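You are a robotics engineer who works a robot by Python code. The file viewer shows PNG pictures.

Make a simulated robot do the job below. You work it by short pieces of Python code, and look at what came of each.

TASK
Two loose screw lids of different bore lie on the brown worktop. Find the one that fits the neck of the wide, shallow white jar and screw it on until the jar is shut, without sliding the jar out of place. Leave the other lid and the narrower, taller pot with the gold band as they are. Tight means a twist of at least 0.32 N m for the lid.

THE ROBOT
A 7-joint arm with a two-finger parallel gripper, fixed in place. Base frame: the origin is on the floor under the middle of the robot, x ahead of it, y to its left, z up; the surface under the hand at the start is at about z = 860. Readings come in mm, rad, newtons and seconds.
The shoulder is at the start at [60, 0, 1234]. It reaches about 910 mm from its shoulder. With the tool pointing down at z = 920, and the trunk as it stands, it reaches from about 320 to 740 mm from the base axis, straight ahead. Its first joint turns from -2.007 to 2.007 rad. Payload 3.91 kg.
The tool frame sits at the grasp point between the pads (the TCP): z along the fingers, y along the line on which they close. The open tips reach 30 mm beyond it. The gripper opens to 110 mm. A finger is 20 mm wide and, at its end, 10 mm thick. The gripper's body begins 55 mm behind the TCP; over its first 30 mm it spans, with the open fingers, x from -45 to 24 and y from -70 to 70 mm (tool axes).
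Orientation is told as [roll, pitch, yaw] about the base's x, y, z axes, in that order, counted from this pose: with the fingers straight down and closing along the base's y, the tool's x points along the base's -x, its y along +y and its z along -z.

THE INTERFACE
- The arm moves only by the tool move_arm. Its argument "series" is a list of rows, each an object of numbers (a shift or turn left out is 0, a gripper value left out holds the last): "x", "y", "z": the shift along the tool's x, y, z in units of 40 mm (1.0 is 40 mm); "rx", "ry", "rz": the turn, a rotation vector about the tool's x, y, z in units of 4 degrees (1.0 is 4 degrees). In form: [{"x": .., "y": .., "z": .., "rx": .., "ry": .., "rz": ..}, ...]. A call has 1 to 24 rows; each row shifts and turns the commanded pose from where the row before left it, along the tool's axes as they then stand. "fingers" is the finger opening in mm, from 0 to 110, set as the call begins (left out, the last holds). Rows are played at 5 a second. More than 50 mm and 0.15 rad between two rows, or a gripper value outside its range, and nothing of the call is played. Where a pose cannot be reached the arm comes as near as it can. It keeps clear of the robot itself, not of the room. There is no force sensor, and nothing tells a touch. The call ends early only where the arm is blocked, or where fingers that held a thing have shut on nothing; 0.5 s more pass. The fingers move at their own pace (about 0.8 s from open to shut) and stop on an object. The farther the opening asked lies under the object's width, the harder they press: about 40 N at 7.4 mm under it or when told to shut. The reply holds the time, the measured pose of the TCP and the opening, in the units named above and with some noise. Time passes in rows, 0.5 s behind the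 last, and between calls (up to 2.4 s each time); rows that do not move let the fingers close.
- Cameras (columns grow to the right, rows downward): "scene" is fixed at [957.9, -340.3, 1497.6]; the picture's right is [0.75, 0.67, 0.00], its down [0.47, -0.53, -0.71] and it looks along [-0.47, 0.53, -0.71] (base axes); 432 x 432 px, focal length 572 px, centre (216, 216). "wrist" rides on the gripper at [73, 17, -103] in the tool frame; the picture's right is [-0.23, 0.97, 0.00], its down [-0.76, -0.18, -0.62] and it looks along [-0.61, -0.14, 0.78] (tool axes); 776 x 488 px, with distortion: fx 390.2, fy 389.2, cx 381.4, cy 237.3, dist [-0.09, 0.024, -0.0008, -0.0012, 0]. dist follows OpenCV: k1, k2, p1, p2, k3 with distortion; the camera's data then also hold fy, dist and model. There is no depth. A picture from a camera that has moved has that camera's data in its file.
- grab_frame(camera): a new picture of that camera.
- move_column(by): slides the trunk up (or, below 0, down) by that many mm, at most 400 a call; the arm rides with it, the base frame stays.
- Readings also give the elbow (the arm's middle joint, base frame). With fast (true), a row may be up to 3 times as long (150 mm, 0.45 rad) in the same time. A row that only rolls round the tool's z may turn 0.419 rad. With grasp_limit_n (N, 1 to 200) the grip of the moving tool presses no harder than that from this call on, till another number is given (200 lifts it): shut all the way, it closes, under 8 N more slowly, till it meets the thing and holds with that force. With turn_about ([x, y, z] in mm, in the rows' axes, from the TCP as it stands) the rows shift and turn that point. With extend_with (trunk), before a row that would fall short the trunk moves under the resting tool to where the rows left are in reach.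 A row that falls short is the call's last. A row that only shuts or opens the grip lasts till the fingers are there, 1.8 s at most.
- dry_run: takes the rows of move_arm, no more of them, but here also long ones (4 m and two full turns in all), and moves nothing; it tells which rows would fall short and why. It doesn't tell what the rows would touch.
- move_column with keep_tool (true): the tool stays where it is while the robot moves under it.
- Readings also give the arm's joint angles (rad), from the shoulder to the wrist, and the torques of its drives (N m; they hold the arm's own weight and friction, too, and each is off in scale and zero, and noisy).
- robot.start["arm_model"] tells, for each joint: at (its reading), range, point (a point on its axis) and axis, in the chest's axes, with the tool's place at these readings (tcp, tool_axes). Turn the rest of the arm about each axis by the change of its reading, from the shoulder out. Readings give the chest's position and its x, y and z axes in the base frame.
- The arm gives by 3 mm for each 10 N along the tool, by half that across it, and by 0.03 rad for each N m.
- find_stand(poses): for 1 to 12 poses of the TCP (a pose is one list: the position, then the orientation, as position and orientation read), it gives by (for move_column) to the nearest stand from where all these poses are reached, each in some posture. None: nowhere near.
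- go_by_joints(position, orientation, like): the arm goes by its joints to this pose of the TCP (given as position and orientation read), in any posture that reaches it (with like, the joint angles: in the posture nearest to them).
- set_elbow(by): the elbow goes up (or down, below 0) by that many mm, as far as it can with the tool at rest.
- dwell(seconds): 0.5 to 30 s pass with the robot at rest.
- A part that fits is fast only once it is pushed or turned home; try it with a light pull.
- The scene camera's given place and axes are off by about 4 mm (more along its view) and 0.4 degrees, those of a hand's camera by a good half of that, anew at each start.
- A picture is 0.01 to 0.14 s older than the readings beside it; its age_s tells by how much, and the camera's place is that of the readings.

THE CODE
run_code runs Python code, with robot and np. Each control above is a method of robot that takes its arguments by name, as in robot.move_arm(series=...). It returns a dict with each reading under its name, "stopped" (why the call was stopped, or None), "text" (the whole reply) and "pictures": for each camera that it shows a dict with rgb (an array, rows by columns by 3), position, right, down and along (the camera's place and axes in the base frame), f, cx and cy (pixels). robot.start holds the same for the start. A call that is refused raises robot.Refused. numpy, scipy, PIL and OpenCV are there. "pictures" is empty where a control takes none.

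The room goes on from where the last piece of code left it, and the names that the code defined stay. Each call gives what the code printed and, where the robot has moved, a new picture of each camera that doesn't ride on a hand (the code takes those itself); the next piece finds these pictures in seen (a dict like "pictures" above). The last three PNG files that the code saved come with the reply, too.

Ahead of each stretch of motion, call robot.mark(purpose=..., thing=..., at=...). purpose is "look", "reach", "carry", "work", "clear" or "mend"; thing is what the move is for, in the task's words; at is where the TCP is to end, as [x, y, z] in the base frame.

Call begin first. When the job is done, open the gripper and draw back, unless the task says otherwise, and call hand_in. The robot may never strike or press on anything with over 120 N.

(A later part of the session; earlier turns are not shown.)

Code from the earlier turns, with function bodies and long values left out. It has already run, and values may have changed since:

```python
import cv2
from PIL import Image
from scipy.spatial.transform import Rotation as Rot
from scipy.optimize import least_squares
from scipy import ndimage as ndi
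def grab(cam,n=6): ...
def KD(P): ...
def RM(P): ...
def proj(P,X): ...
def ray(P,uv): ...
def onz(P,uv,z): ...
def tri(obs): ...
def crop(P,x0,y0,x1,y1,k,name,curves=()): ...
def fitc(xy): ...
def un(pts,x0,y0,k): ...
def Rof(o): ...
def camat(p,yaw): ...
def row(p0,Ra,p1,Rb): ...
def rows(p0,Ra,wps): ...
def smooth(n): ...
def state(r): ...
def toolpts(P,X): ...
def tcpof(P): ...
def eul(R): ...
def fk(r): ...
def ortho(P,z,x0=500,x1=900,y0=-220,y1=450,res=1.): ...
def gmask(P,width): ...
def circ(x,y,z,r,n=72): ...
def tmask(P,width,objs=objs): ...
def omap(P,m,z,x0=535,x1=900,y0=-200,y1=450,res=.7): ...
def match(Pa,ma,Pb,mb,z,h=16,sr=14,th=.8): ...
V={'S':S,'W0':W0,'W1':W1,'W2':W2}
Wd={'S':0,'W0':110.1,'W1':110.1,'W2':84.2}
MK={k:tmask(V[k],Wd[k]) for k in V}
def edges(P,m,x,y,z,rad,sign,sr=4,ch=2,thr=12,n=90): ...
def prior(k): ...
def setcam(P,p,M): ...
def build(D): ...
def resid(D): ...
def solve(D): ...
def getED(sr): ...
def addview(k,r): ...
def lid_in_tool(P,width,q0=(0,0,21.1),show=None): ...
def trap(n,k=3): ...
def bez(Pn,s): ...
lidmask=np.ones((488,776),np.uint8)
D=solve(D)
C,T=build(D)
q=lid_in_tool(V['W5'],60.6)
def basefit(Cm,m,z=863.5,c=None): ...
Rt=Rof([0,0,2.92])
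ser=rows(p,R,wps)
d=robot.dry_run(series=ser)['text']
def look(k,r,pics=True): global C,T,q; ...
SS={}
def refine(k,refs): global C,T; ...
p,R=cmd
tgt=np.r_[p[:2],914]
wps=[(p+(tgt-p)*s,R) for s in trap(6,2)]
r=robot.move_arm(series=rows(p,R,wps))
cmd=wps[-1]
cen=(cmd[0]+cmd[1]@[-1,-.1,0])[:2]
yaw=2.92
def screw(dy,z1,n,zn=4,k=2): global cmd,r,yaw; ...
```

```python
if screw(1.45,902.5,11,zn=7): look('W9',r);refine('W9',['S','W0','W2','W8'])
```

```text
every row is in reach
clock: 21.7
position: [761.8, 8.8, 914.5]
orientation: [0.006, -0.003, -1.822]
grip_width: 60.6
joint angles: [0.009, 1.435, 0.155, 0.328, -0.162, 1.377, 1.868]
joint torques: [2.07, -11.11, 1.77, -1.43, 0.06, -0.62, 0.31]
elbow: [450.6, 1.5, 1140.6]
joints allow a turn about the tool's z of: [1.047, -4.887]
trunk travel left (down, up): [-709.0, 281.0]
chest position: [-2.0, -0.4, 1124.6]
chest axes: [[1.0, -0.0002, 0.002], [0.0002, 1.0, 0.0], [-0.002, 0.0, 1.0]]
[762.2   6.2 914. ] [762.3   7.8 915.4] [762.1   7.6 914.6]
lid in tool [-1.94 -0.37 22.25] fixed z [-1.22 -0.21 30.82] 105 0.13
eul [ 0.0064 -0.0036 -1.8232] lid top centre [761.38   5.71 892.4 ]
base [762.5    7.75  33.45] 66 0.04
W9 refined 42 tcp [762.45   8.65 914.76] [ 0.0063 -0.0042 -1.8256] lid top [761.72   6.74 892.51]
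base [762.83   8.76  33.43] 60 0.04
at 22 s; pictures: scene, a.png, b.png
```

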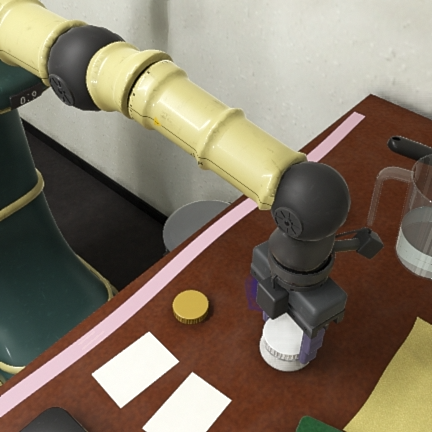

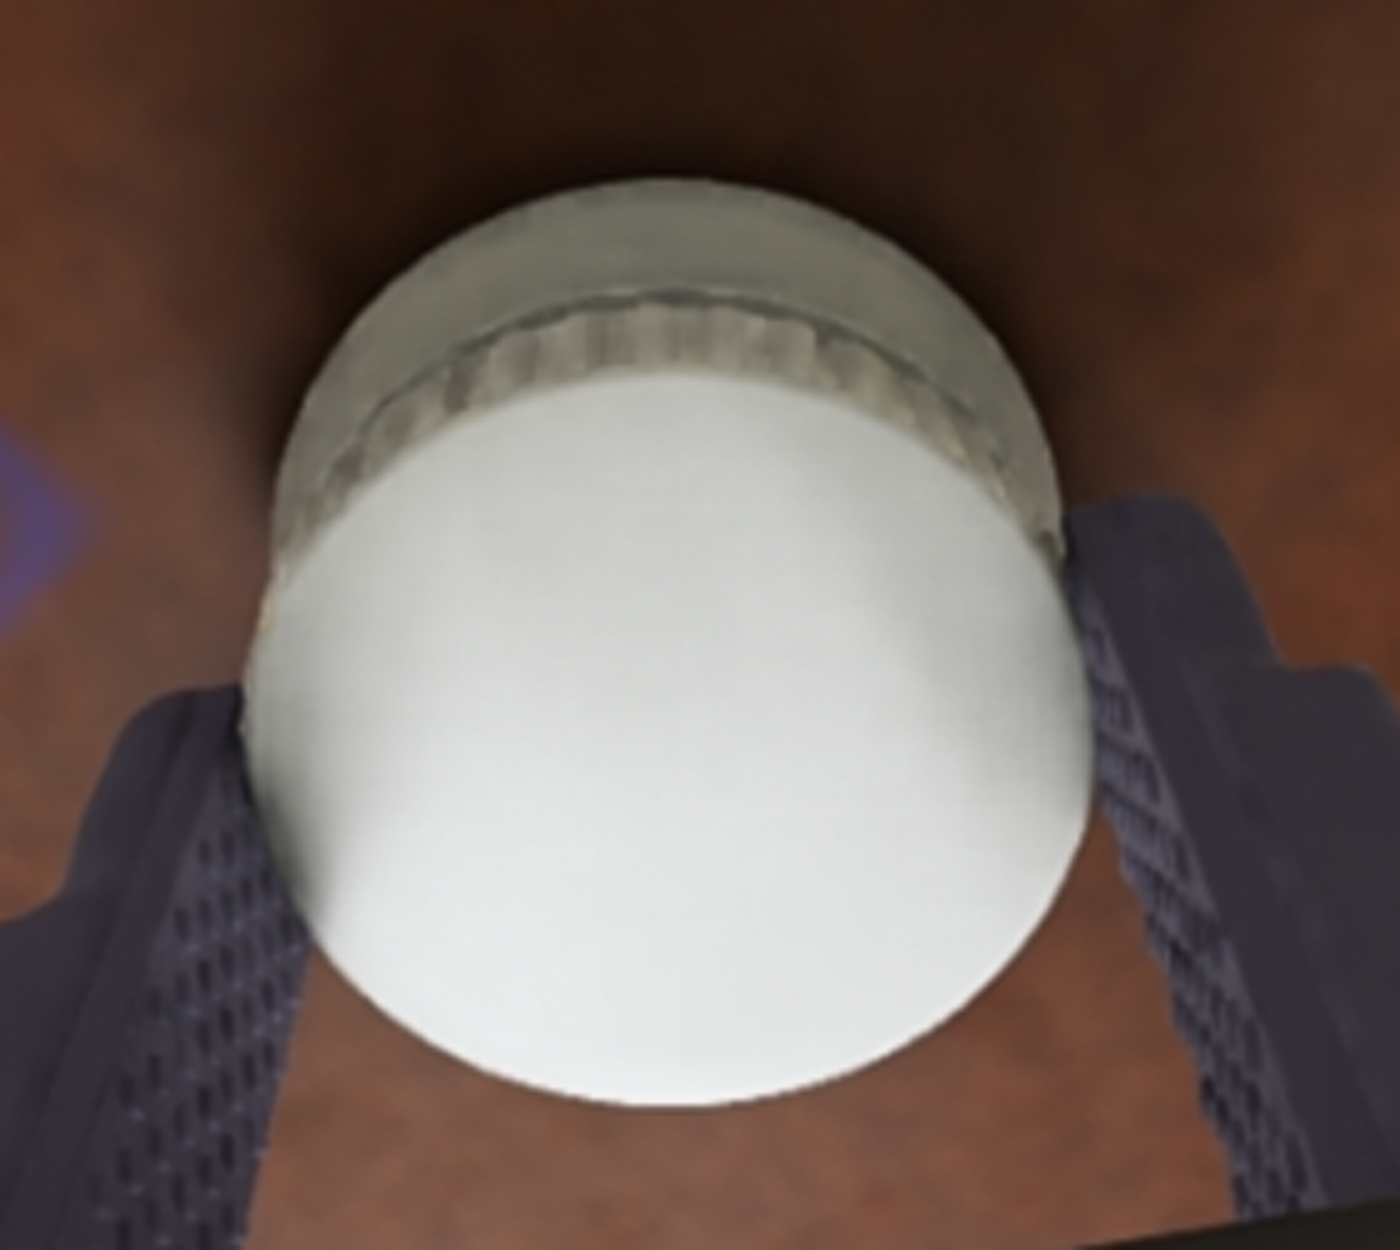

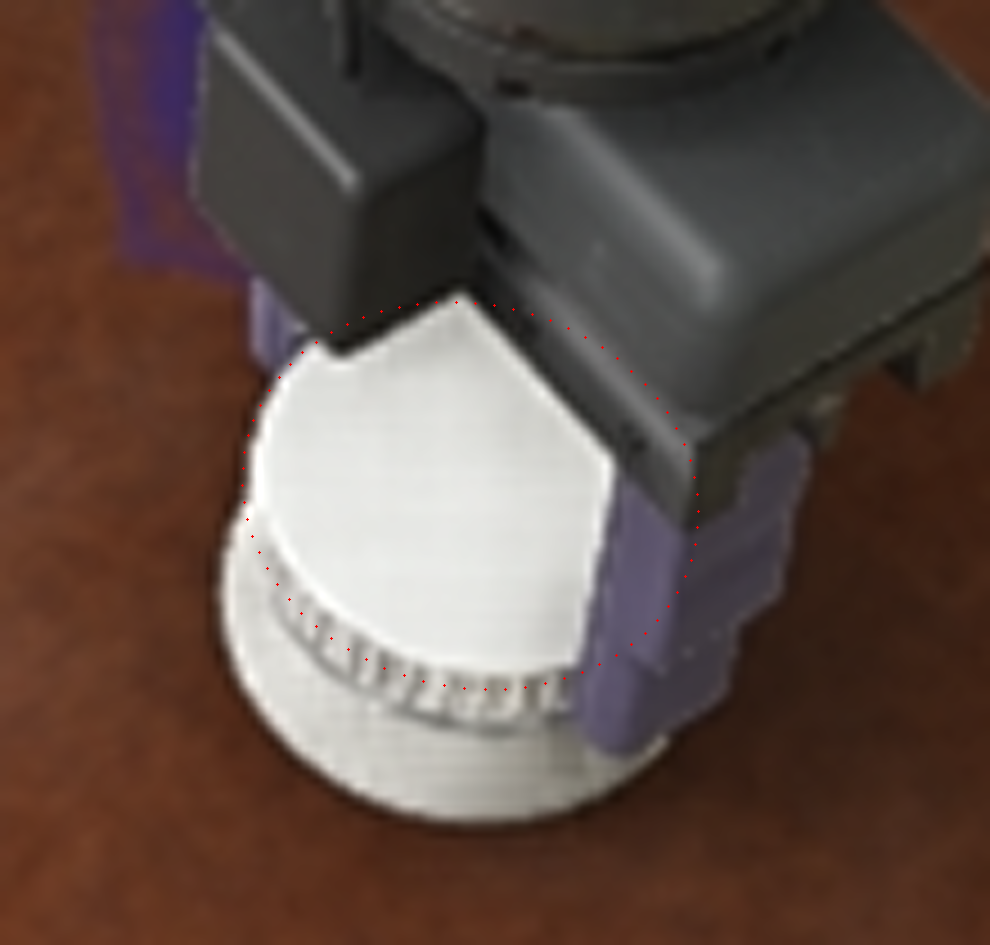

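```python
q=np.array([-1,-.1,21.1])
if screw(.35,896,5,zn=3): 
    look('W10',r);q=np.array([-1,-.1,21.1]);refine('W10',['W9'])
```

```text
every row is in reach
clock: 22.9
position: [763.1, 8.4, 913.9]
orientation: [0.008, 0.0, -2.167]
grip_width: 60.6
joint angles: [0.002, 1.459, 0.12, 0.278, -0.126, 1.401, 2.199]
joint torques: [0.81, -4.67, 2.26, 1.28, 0.64, -0.29, 0.31]
elbow: [451.9, 3.8, 1129.3]
joints allow a turn about the tool's z of: [0.873, -5.236]
trunk travel left (down, up): [-709.0, 281.0]
chest position: [-2.8, 0.1, 1124.3]
chest axes: [[1.0, -0.0002, 0.0027], [0.0002, 1.0, 0.0001], [-0.0027, -0.0001, 1.0]]
[763.4   6.  914.5] [762.4   7.9 913.9] [763.    7.4 914.1]
lid in tool [-1.87 -0.34 22.17] fixed z [-1.24 -0.2  30.86] 105 0.14
eul [ 0.0098  0.001  -2.1676] lid top centre [761.83   5.98 891.9 ]
base [763.8    7.7   33.32] 59 0.04
W10 refined 6 tcp [762.91   7.81 914.6 ] [ 0.0095  0.0009 -2.1678] lid top [762.44   6.94 893.5 ]
base [763.56   7.89  33.43] 58 0.03
at 23 s; pictures: scene, a.png, b.png
```

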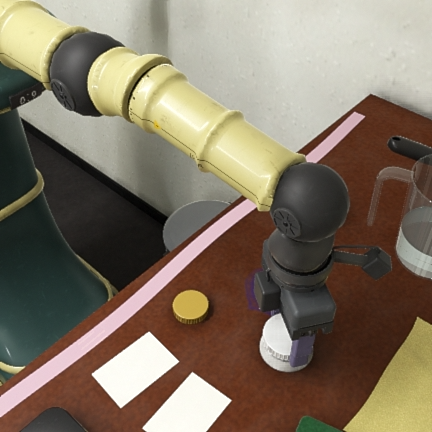

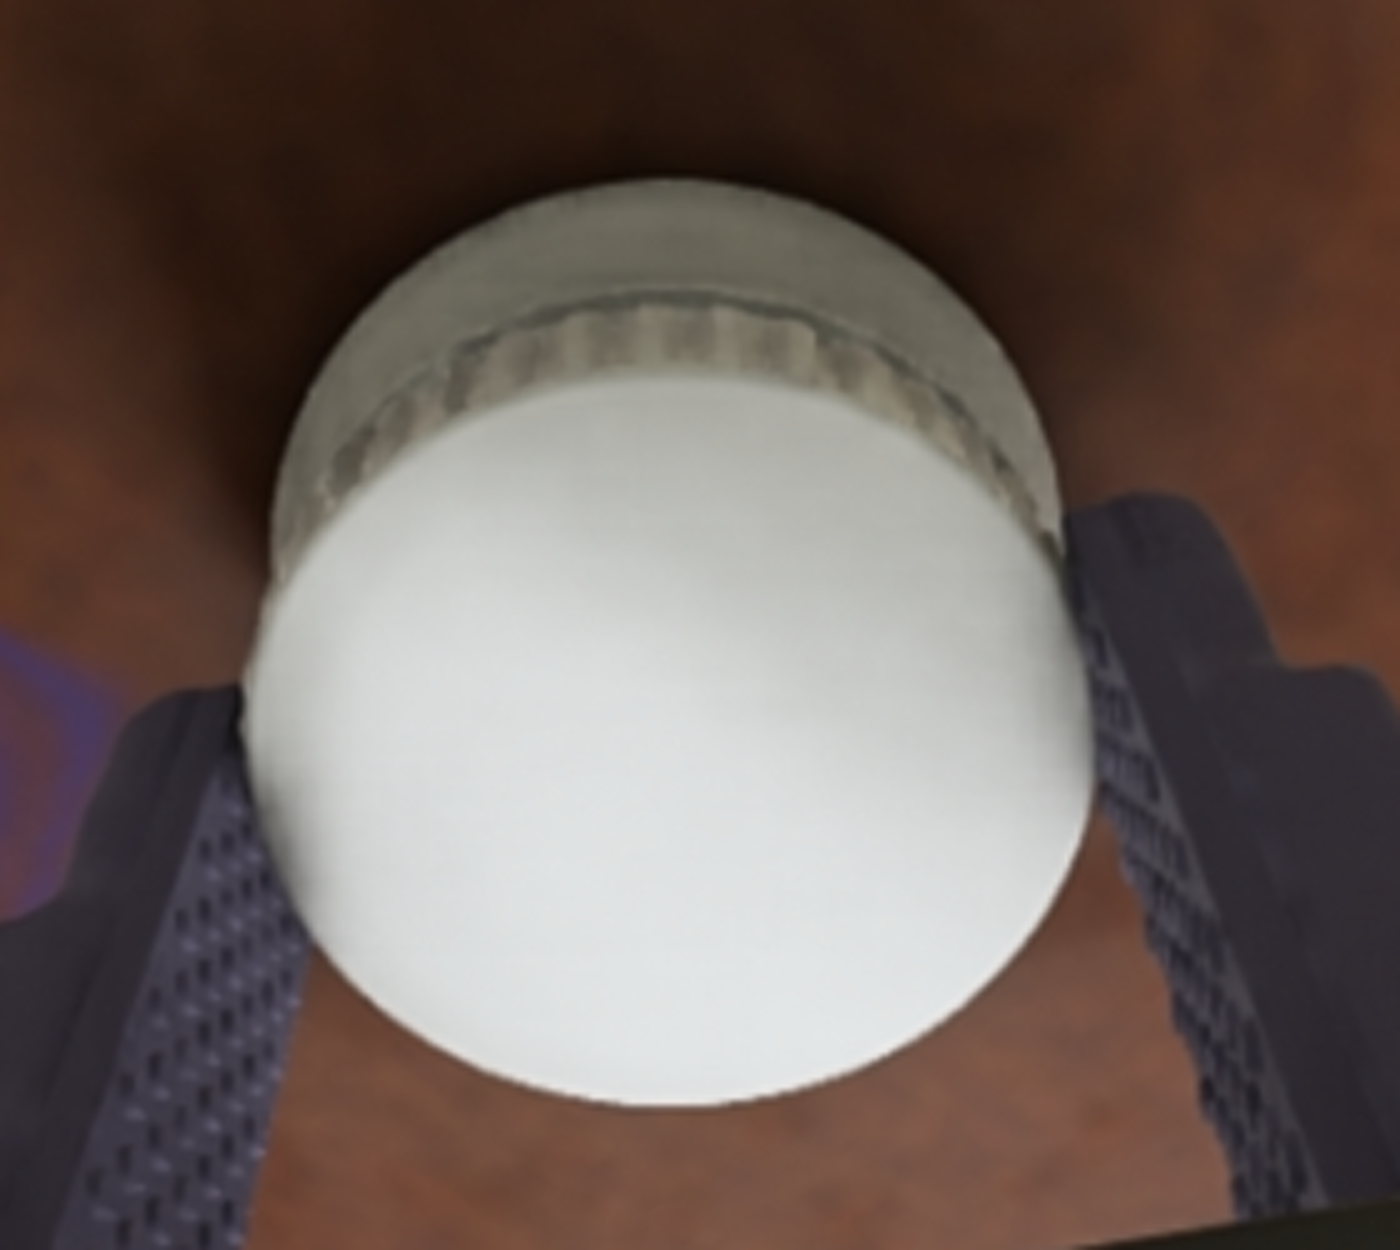

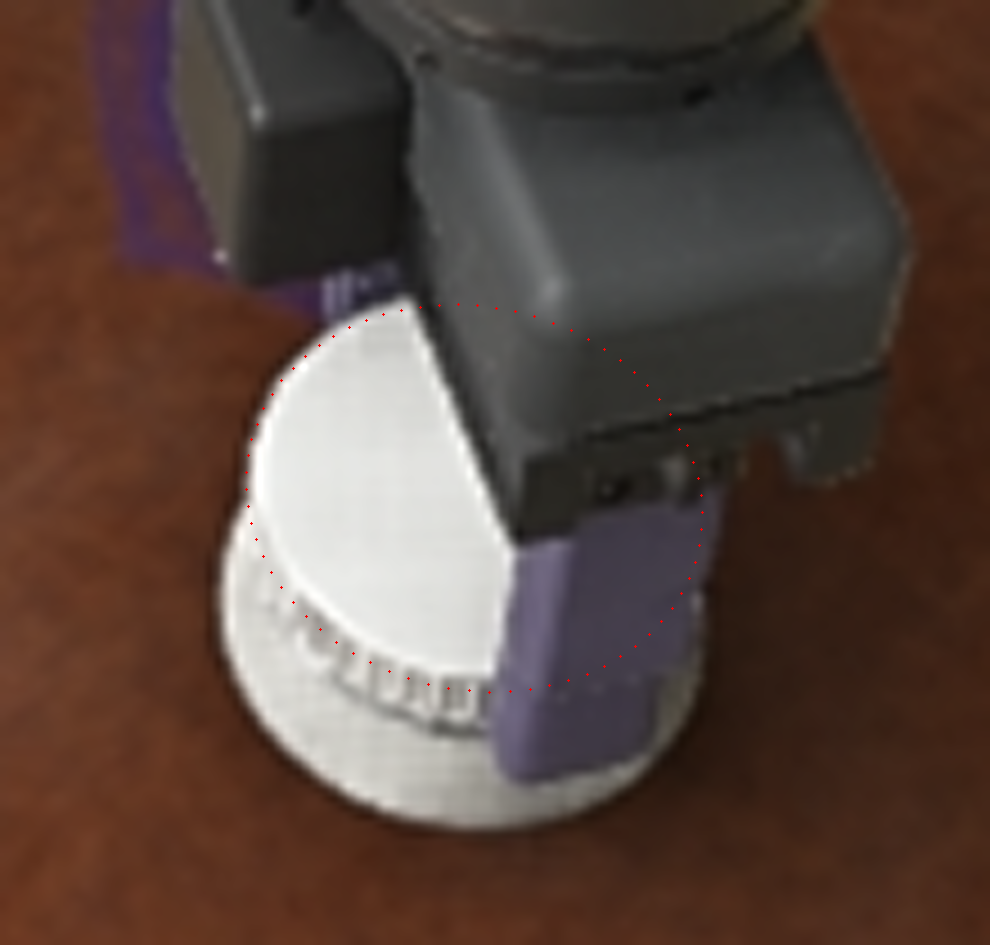

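```python
V['W10']['rgb']=grab('wrist',24)['rgb']
def strip(k,rgb=None):
    a=np.radians(np.arange(-55,80,.25));t=np.linspace(0,1,40)
    rad=33.6-(33.6-30.5)*t;z=914.6-(863.5+(878-863.5)*t)
    X=np.stack([-1+rad[:,None]*np.cos(a),rad[:,None]*np.sin(a),z[:,None]+0*a],-1)
    uv=proj(C['T'],X.reshape(-1,3)).reshape(40,-1,2).astype(np.float32)
    g=cv2.remap((V[k]['rgb'] if rgb is None else rgb).astype(np.float32).mean(2),uv[...,0],uv[...,1],cv2.INTER_CUBIC)
    g=np.log(g);return g-ndi.gaussian_filter1d(g,25,axis=1)
im=np.vstack([np.pad(strip(k),((0,4),(0,0))) for k in('W7','W8','W9','W10')])
Image.fromarray(np.clip(128+im*4000,0,255).astype(np.uint8)).resize((1620,176*4),Image.BICUBIC).save('a.png')
def hp(k):
    g=np.log(V[k]['rgb'][55:145,295:470].astype(np.float32).mean(2));return g-cv2.GaussianBlur(g,(0,0),2.5)
im=np.vstack([np.hstack([hp('W7'),hp('W8')]),np.hstack([hp('W9'),hp('W10')])])
Image.fromarray(np.clip(128+im*2500,0,255).astype(np.uint8)).resize((1750,900),Image.BICUBIC).save('b.png')
```

```text
at 23 s; pictures: a.png, b.png
```

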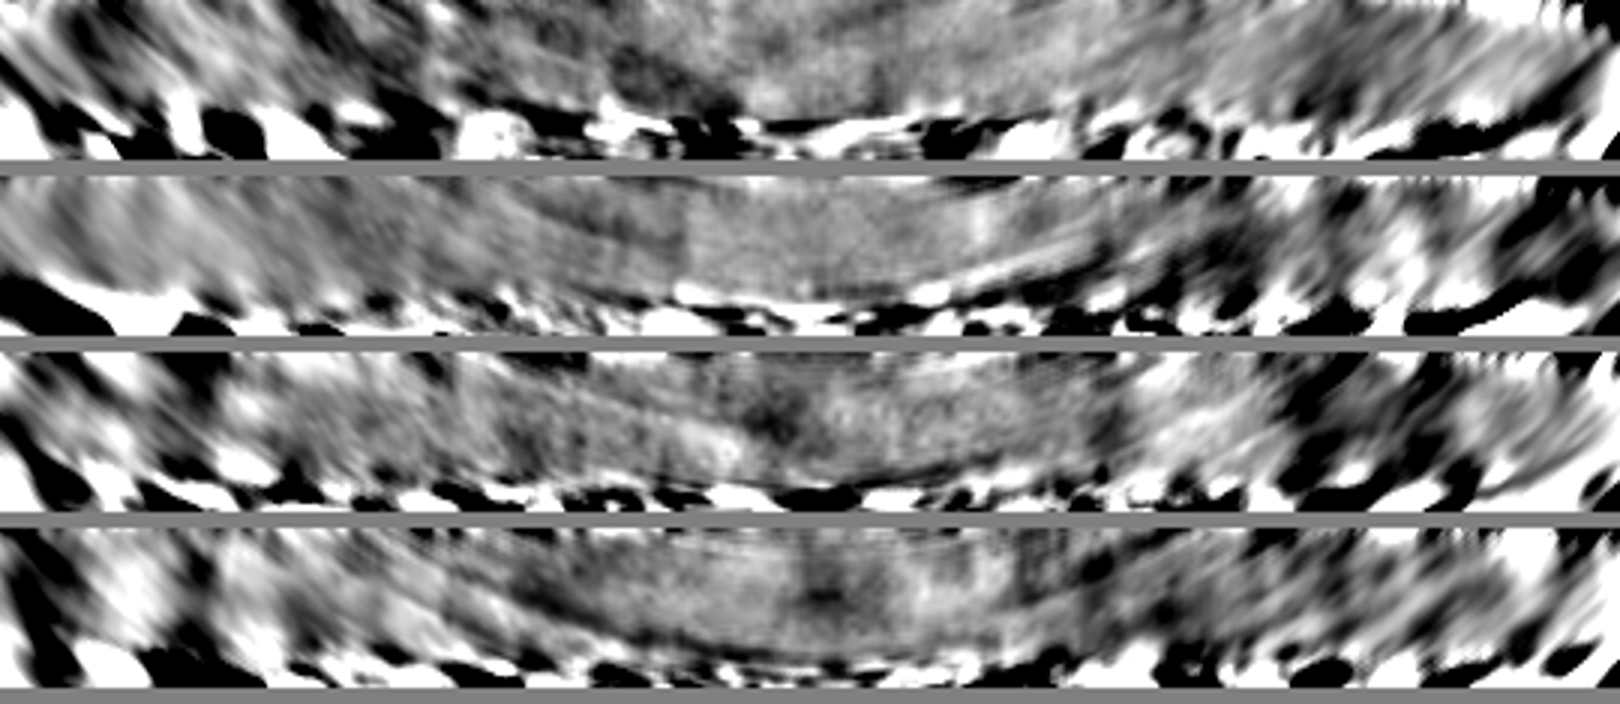

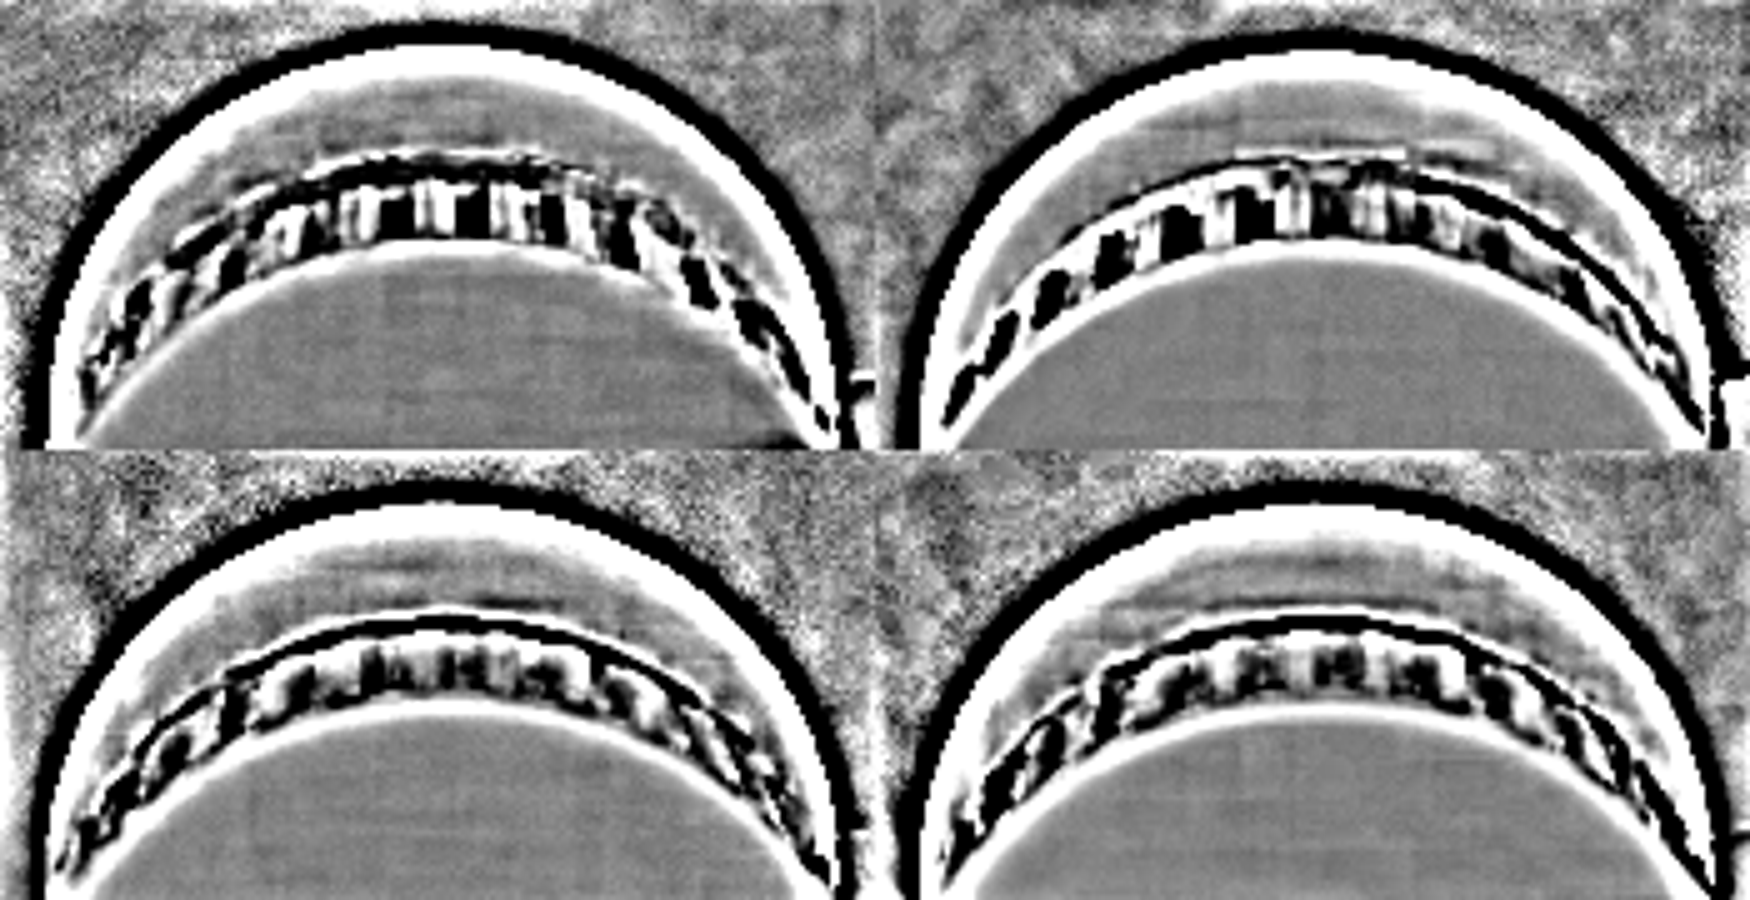

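```python
cen=cen+[-.7,0]
if screw(.36,891,5,zn=3): 
    look('W11',r);q=np.array([-1,-.1,21.1]);refine('W11',['W9','W10','W7','W5','S'])
```

```text
every row is in reach
clock: 24.2
position: [762.4, 6.5, 913.9]
orientation: [0.012, 0.005, -2.523]
grip_width: 60.6
joint angles: [-0.002, 1.452, 0.084, 0.295, -0.093, 1.391, 2.552]
joint torques: [1.2, 0.25, 2.41, 3.44, 0.78, -0.52, 0.43]
elbow: [449.5, 5.3, 1133.3]
joints allow a turn about the tool's z of: [0.349, -5.585]
trunk travel left (down, up): [-709.0, 281.0]
chest position: [-3.5, -0.1, 1123.8]
chest axes: [[1.0, -0.0002, 0.0035], [0.0002, 1.0, 0.0002], [-0.0035, -0.0002, 1.0]]
[762.5   5.1 915.1] [761.5   7.2 913.3] [762.1   6.3 914.1]
lid in tool [-1.59 -0.23 21.82] fixed z [-1.16 -0.14 30.94] 105 0.18
eul [ 0.0117  0.0037 -2.5244] lid top centre [760.9    5.39 892.28]
base [762.66   6.02  33.75] 61 0.07
W11 refined 29 tcp [761.89   7.07 914.05] [ 0.0119  0.004  -2.5236] lid top [761.23   6.41 892.95]
base [762.82   6.95  33.4 ] 61 0.04
at 24 s; pictures: scene, a.png, b.png
```

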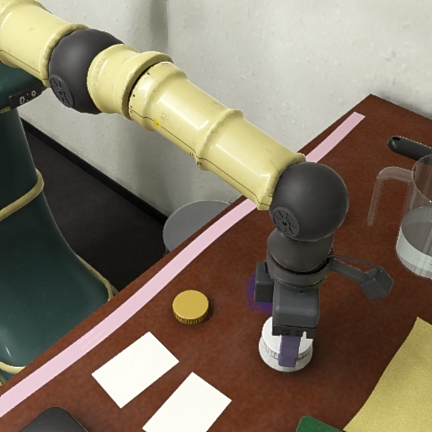

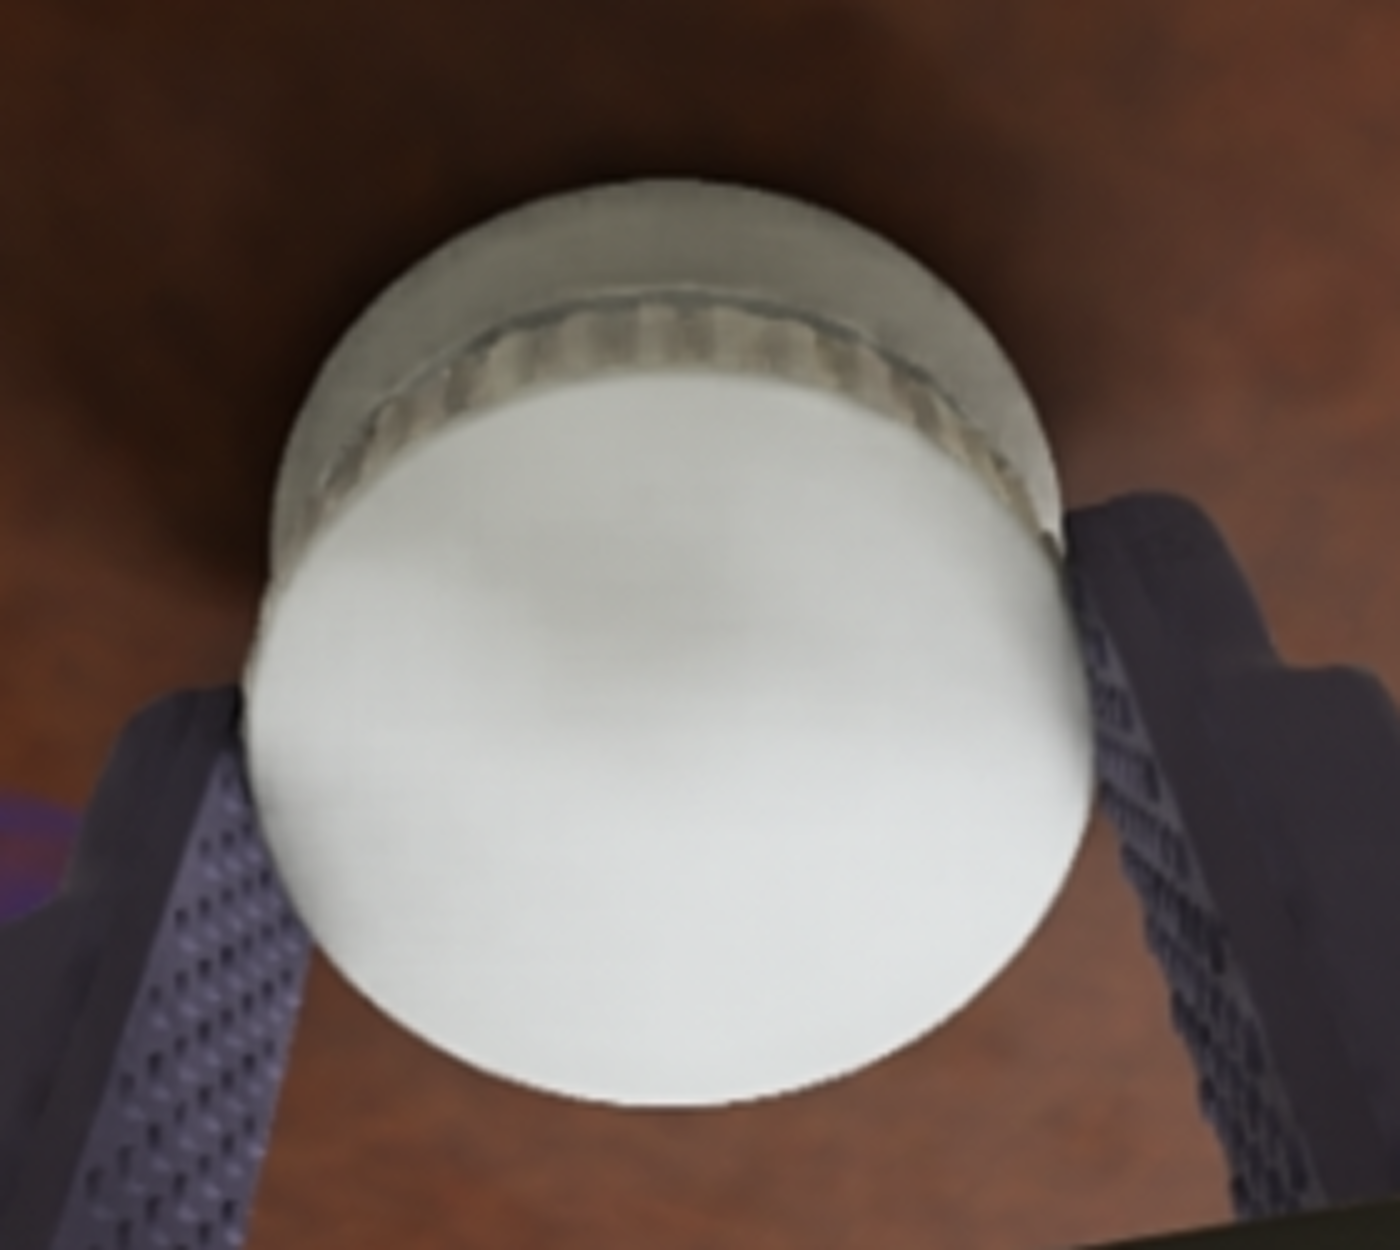

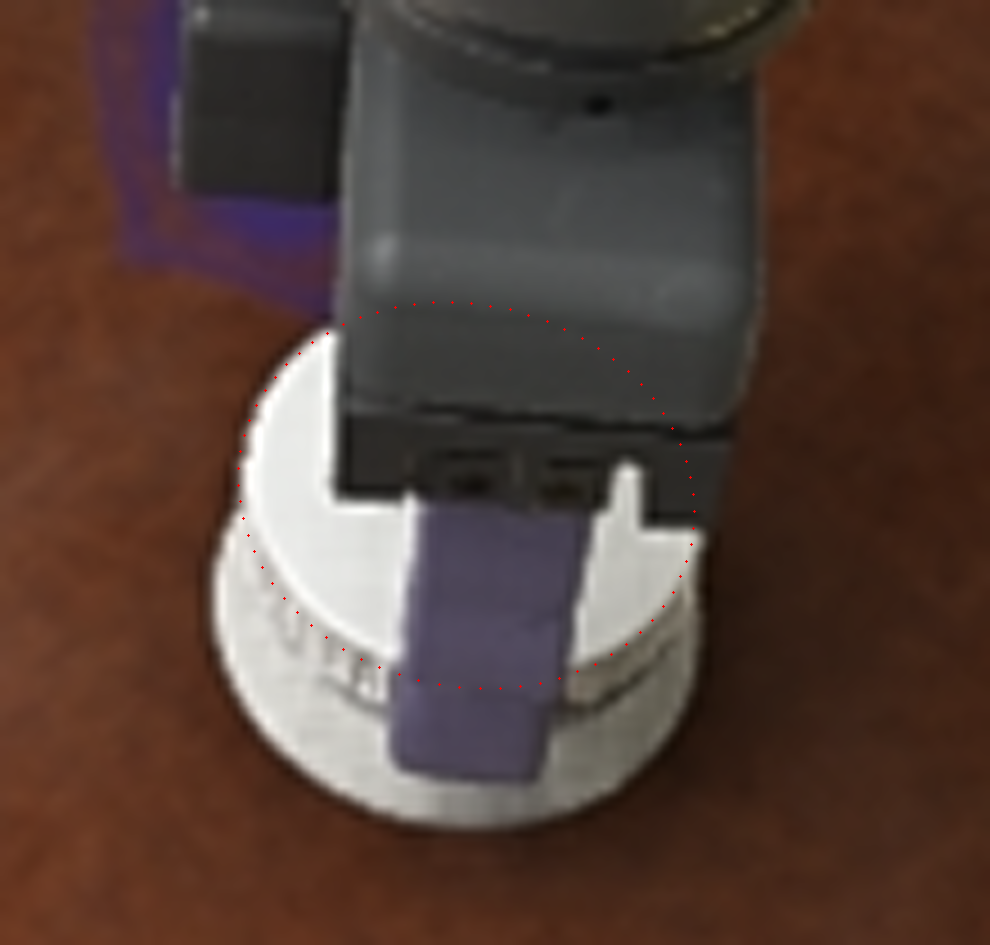

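```python
cen=cen+[-.5,.8]
if screw(0,877,4,zn=4): 
    look('W12',r);q=np.array([-1,-.1,21.1]);refine('W12',['W11'])
```

```text
every row is in reach
clock: 25.2
position: [762.3, 6.6, 913.6]
orientation: [0.015, 0.013, -2.538]
grip_width: 60.7
joint angles: [-0.002, 1.454, 0.084, 0.297, -0.089, 1.379, 2.564]
joint torques: [0.14, 13.91, 1.58, 10.41, 0.77, -0.94, 0.38]
elbow: [450.5, 4.7, 1131.9]
joints allow a turn about the tool's z of: [0.349, -5.585]
trunk travel left (down, up): [-709.0, 281.0]
chest position: [-6.2, -0.4, 1124.3]
chest axes: [[1.0, -0.0002, 0.0057], [0.0002, 1.0, 0.0002], [-0.0057, -0.0002, 1.0]]
[761.3   5.5 914.9] [760.8   7.9 913.4] [761.5   6.7 914. ]
lid in tool [-1.23 -0.16 21.  ] fixed z [-1.29 -0.18 31.15] 104 0.18
eul [ 0.0161  0.013  -2.5369] lid top centre [760.8    5.98 892.96]
base [762.47   6.43  33.51] 62 0.04
W12 refined 62 tcp [761.77   7.27 913.8 ] [ 0.0152  0.0134 -2.5378] lid top [761.31   6.68 892.69]
base [762.94   7.18  33.35] 60 0.04
at 25 s; pictures: scene, a.png, b.png
```

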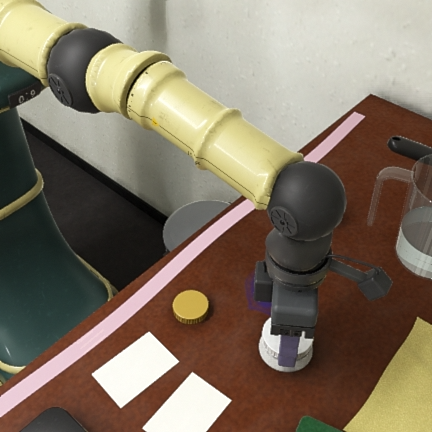

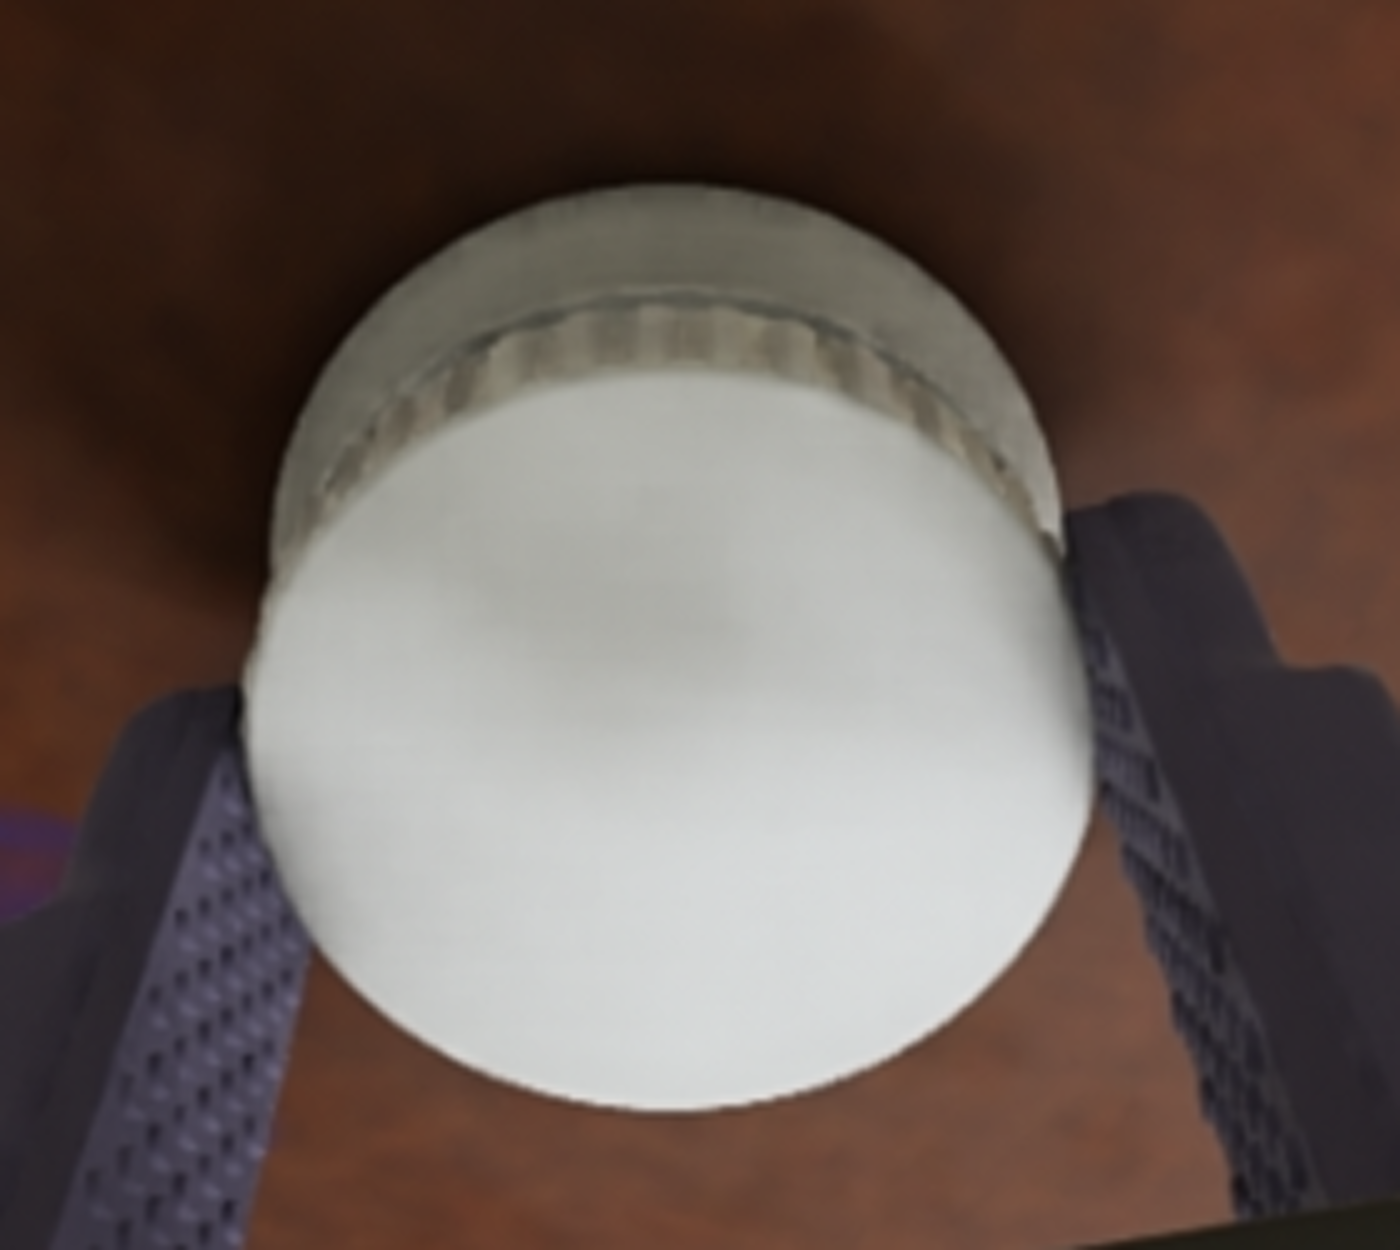

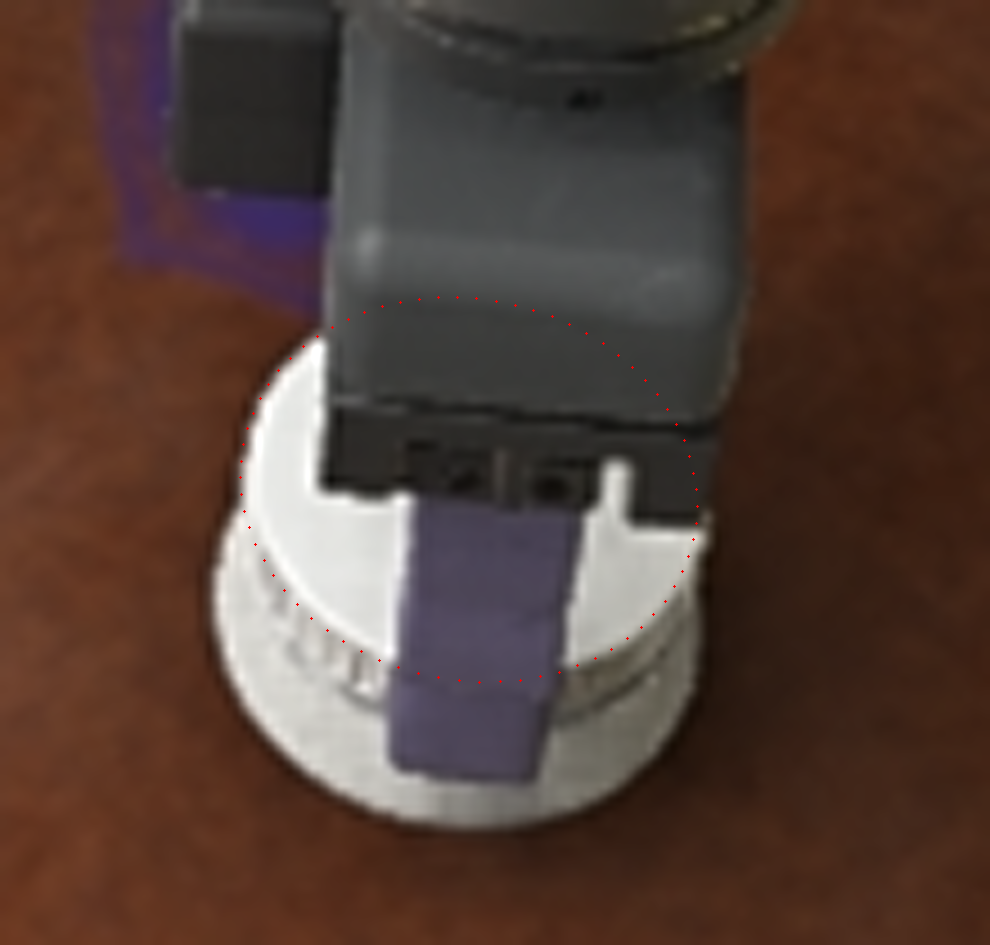

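```python
p,R=cmd;wps=[]
for s in trap(5,2):
    Rk=Rof([-.007*s,-.007*s,yaw-.3*s]) if False else Rot.from_rotvec([-.0*s,0,0]).as_matrix()@Rof([0,0,yaw-.3*s])
    wps.append((np.r_[cen-(Rk@[-1,-.1,0])[:2],p[2]],Rk))
print('tool z now',T['W12'][1][:,2])
if screw(.3,877,5): 
    look('W13',r);q=np.array([-1,-.1,21.1]);refine('W13',['W12','W11','W7','W5'])
```

```text
tool z now [ 0.01964424 -0.00491548 -0.99979495]
every row is in reach
clock: 26.5
position: [762.4, 7.4, 913.2]
orientation: [0.012, 0.022, -2.823]
grip_width: 60.4
joint angles: [-0.003, 1.459, 0.065, 0.284, -0.07, 1.382, 2.847]
joint torques: [0.37, 13.15, 2.36, 10.68, 0.82, -0.66, 0.65]
elbow: [452.0, 3.5, 1129.9]
joints allow a turn about the tool's z of: [0.175, -5.934]
trunk travel left (down, up): [-709.0, 281.0]
chest position: [-6.0, -0.5, 1123.9]
chest axes: [[1.0, -0.0002, 0.0055], [0.0002, 1.0, 0.0003], [-0.0055, -0.0003, 1.0]]
[763.    5.8 914.5] [762.1   6.4 913.3] [762.5   6.5 913.7]
lid in tool [-0.64 -0.06 20.13] fixed z [-1.21 -0.18 31.37] 105 0.21
eul [ 0.0112  0.0208 -2.8229] lid top centre [762.36   6.31 893.54]
base [764.12   6.73  32.83] 46 0.05
W13 refined 44 tcp [762.48   7.09 913.64] [ 0.0109  0.0213 -2.8223] lid top [762.     6.8  892.52]
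base [764.01   7.19  32.98] 51 0.03
at 26 s; pictures: scene, a.png, b.png
```

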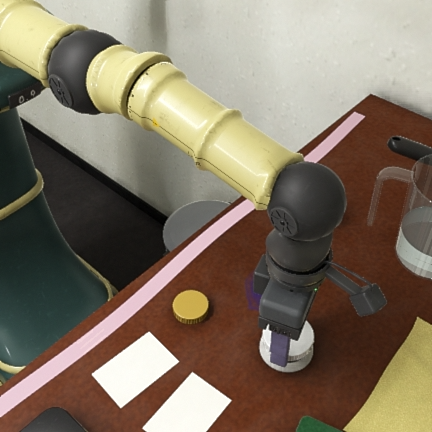

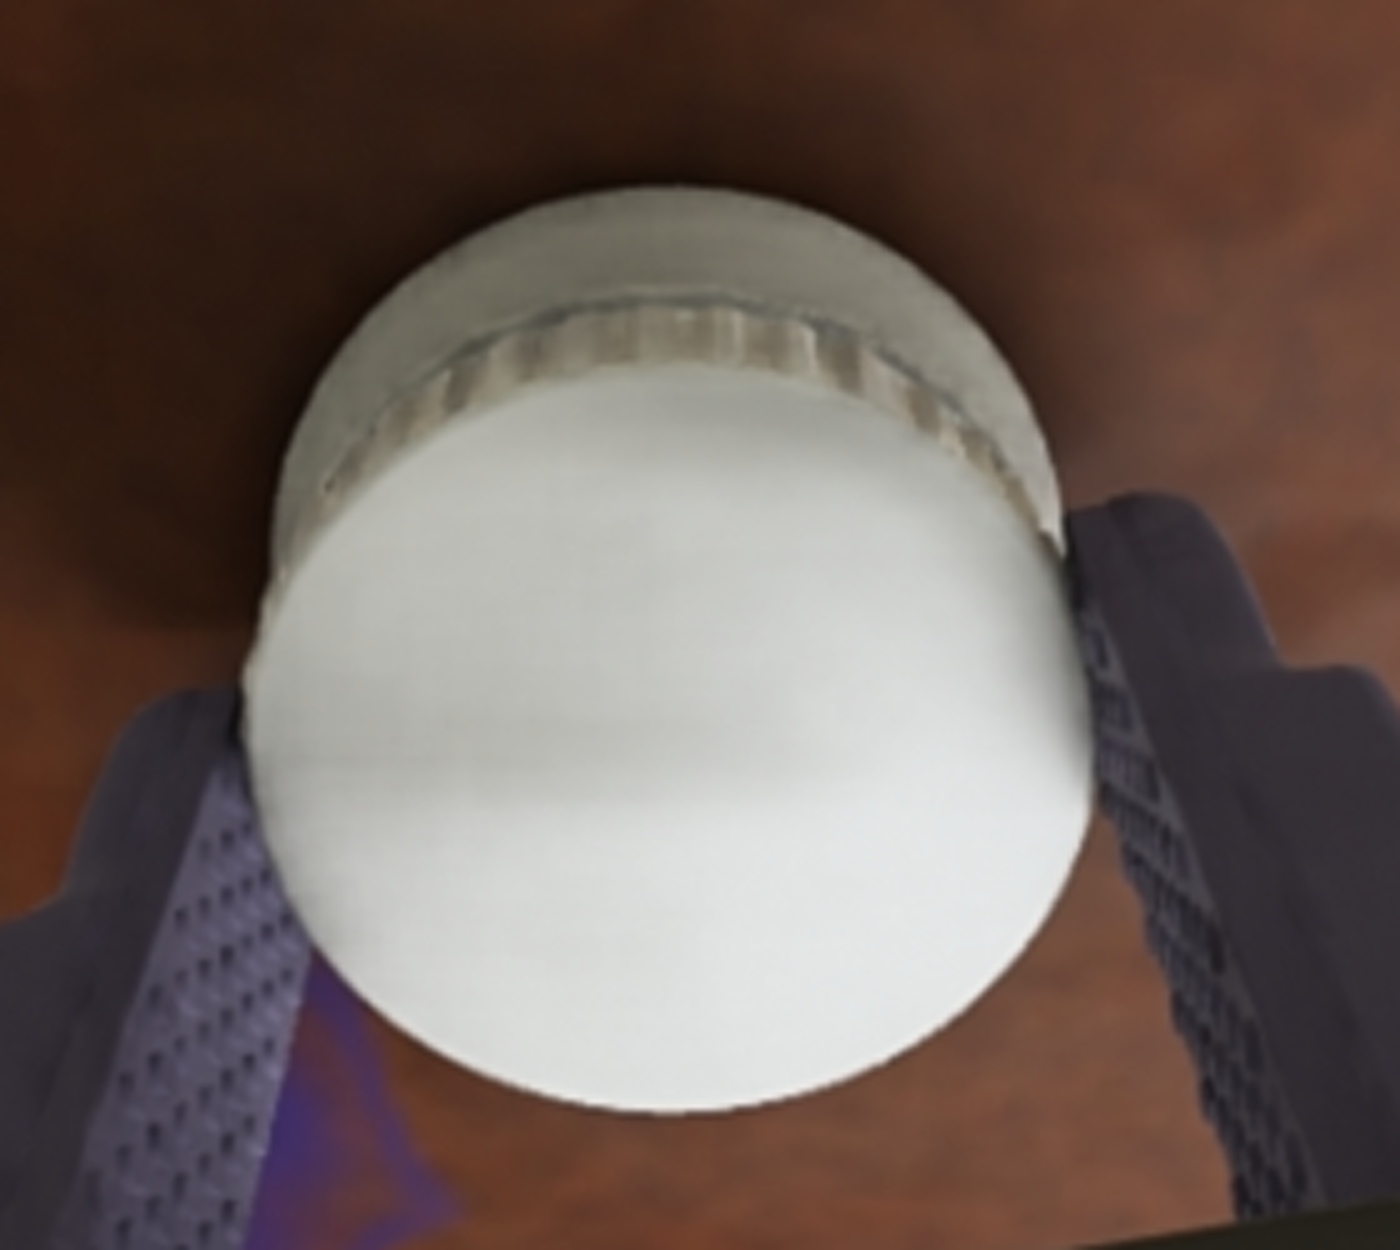

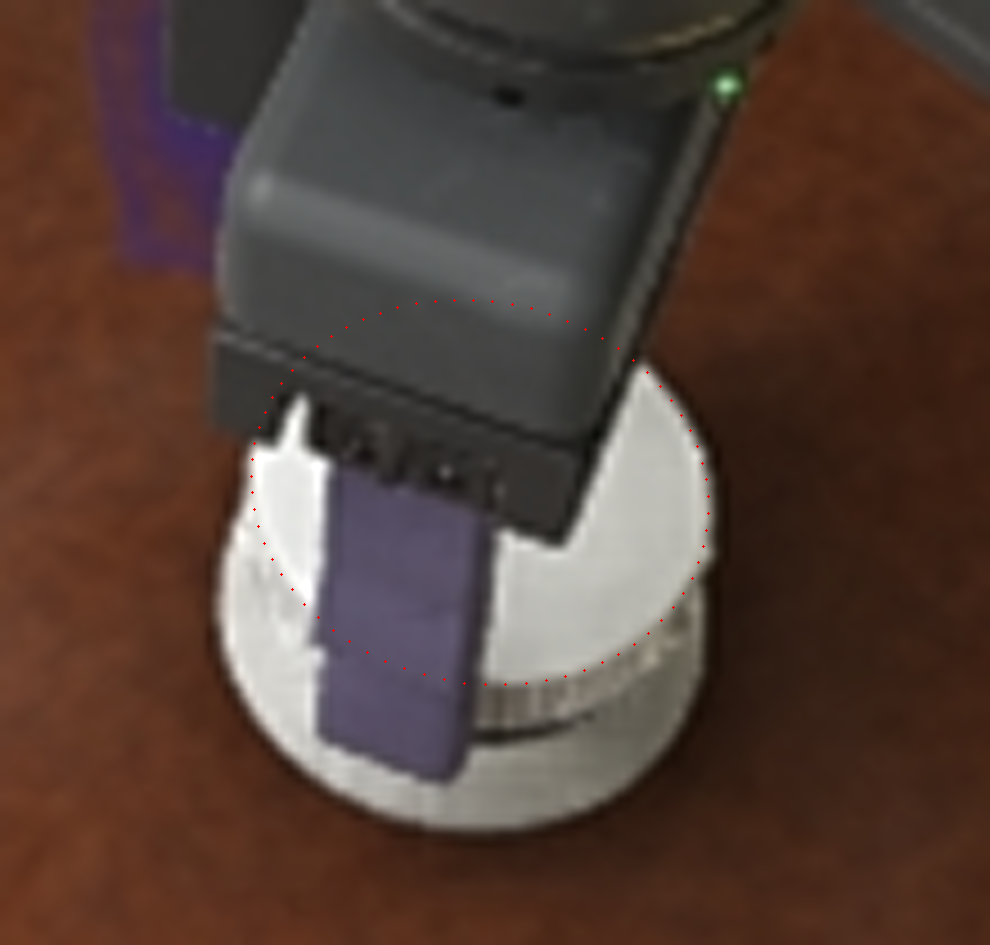

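```python
V['W13']['rgb']=grab('wrist',16)['rgb']
import matplotlib
```

```text
Traceback (most recent call last):
  File "code27", line 2, in <module>
    import matplotlib
ModuleNotFoundError: No module named 'matplotlib'
at 26 s; pictures: none, as the robot has not moved
```

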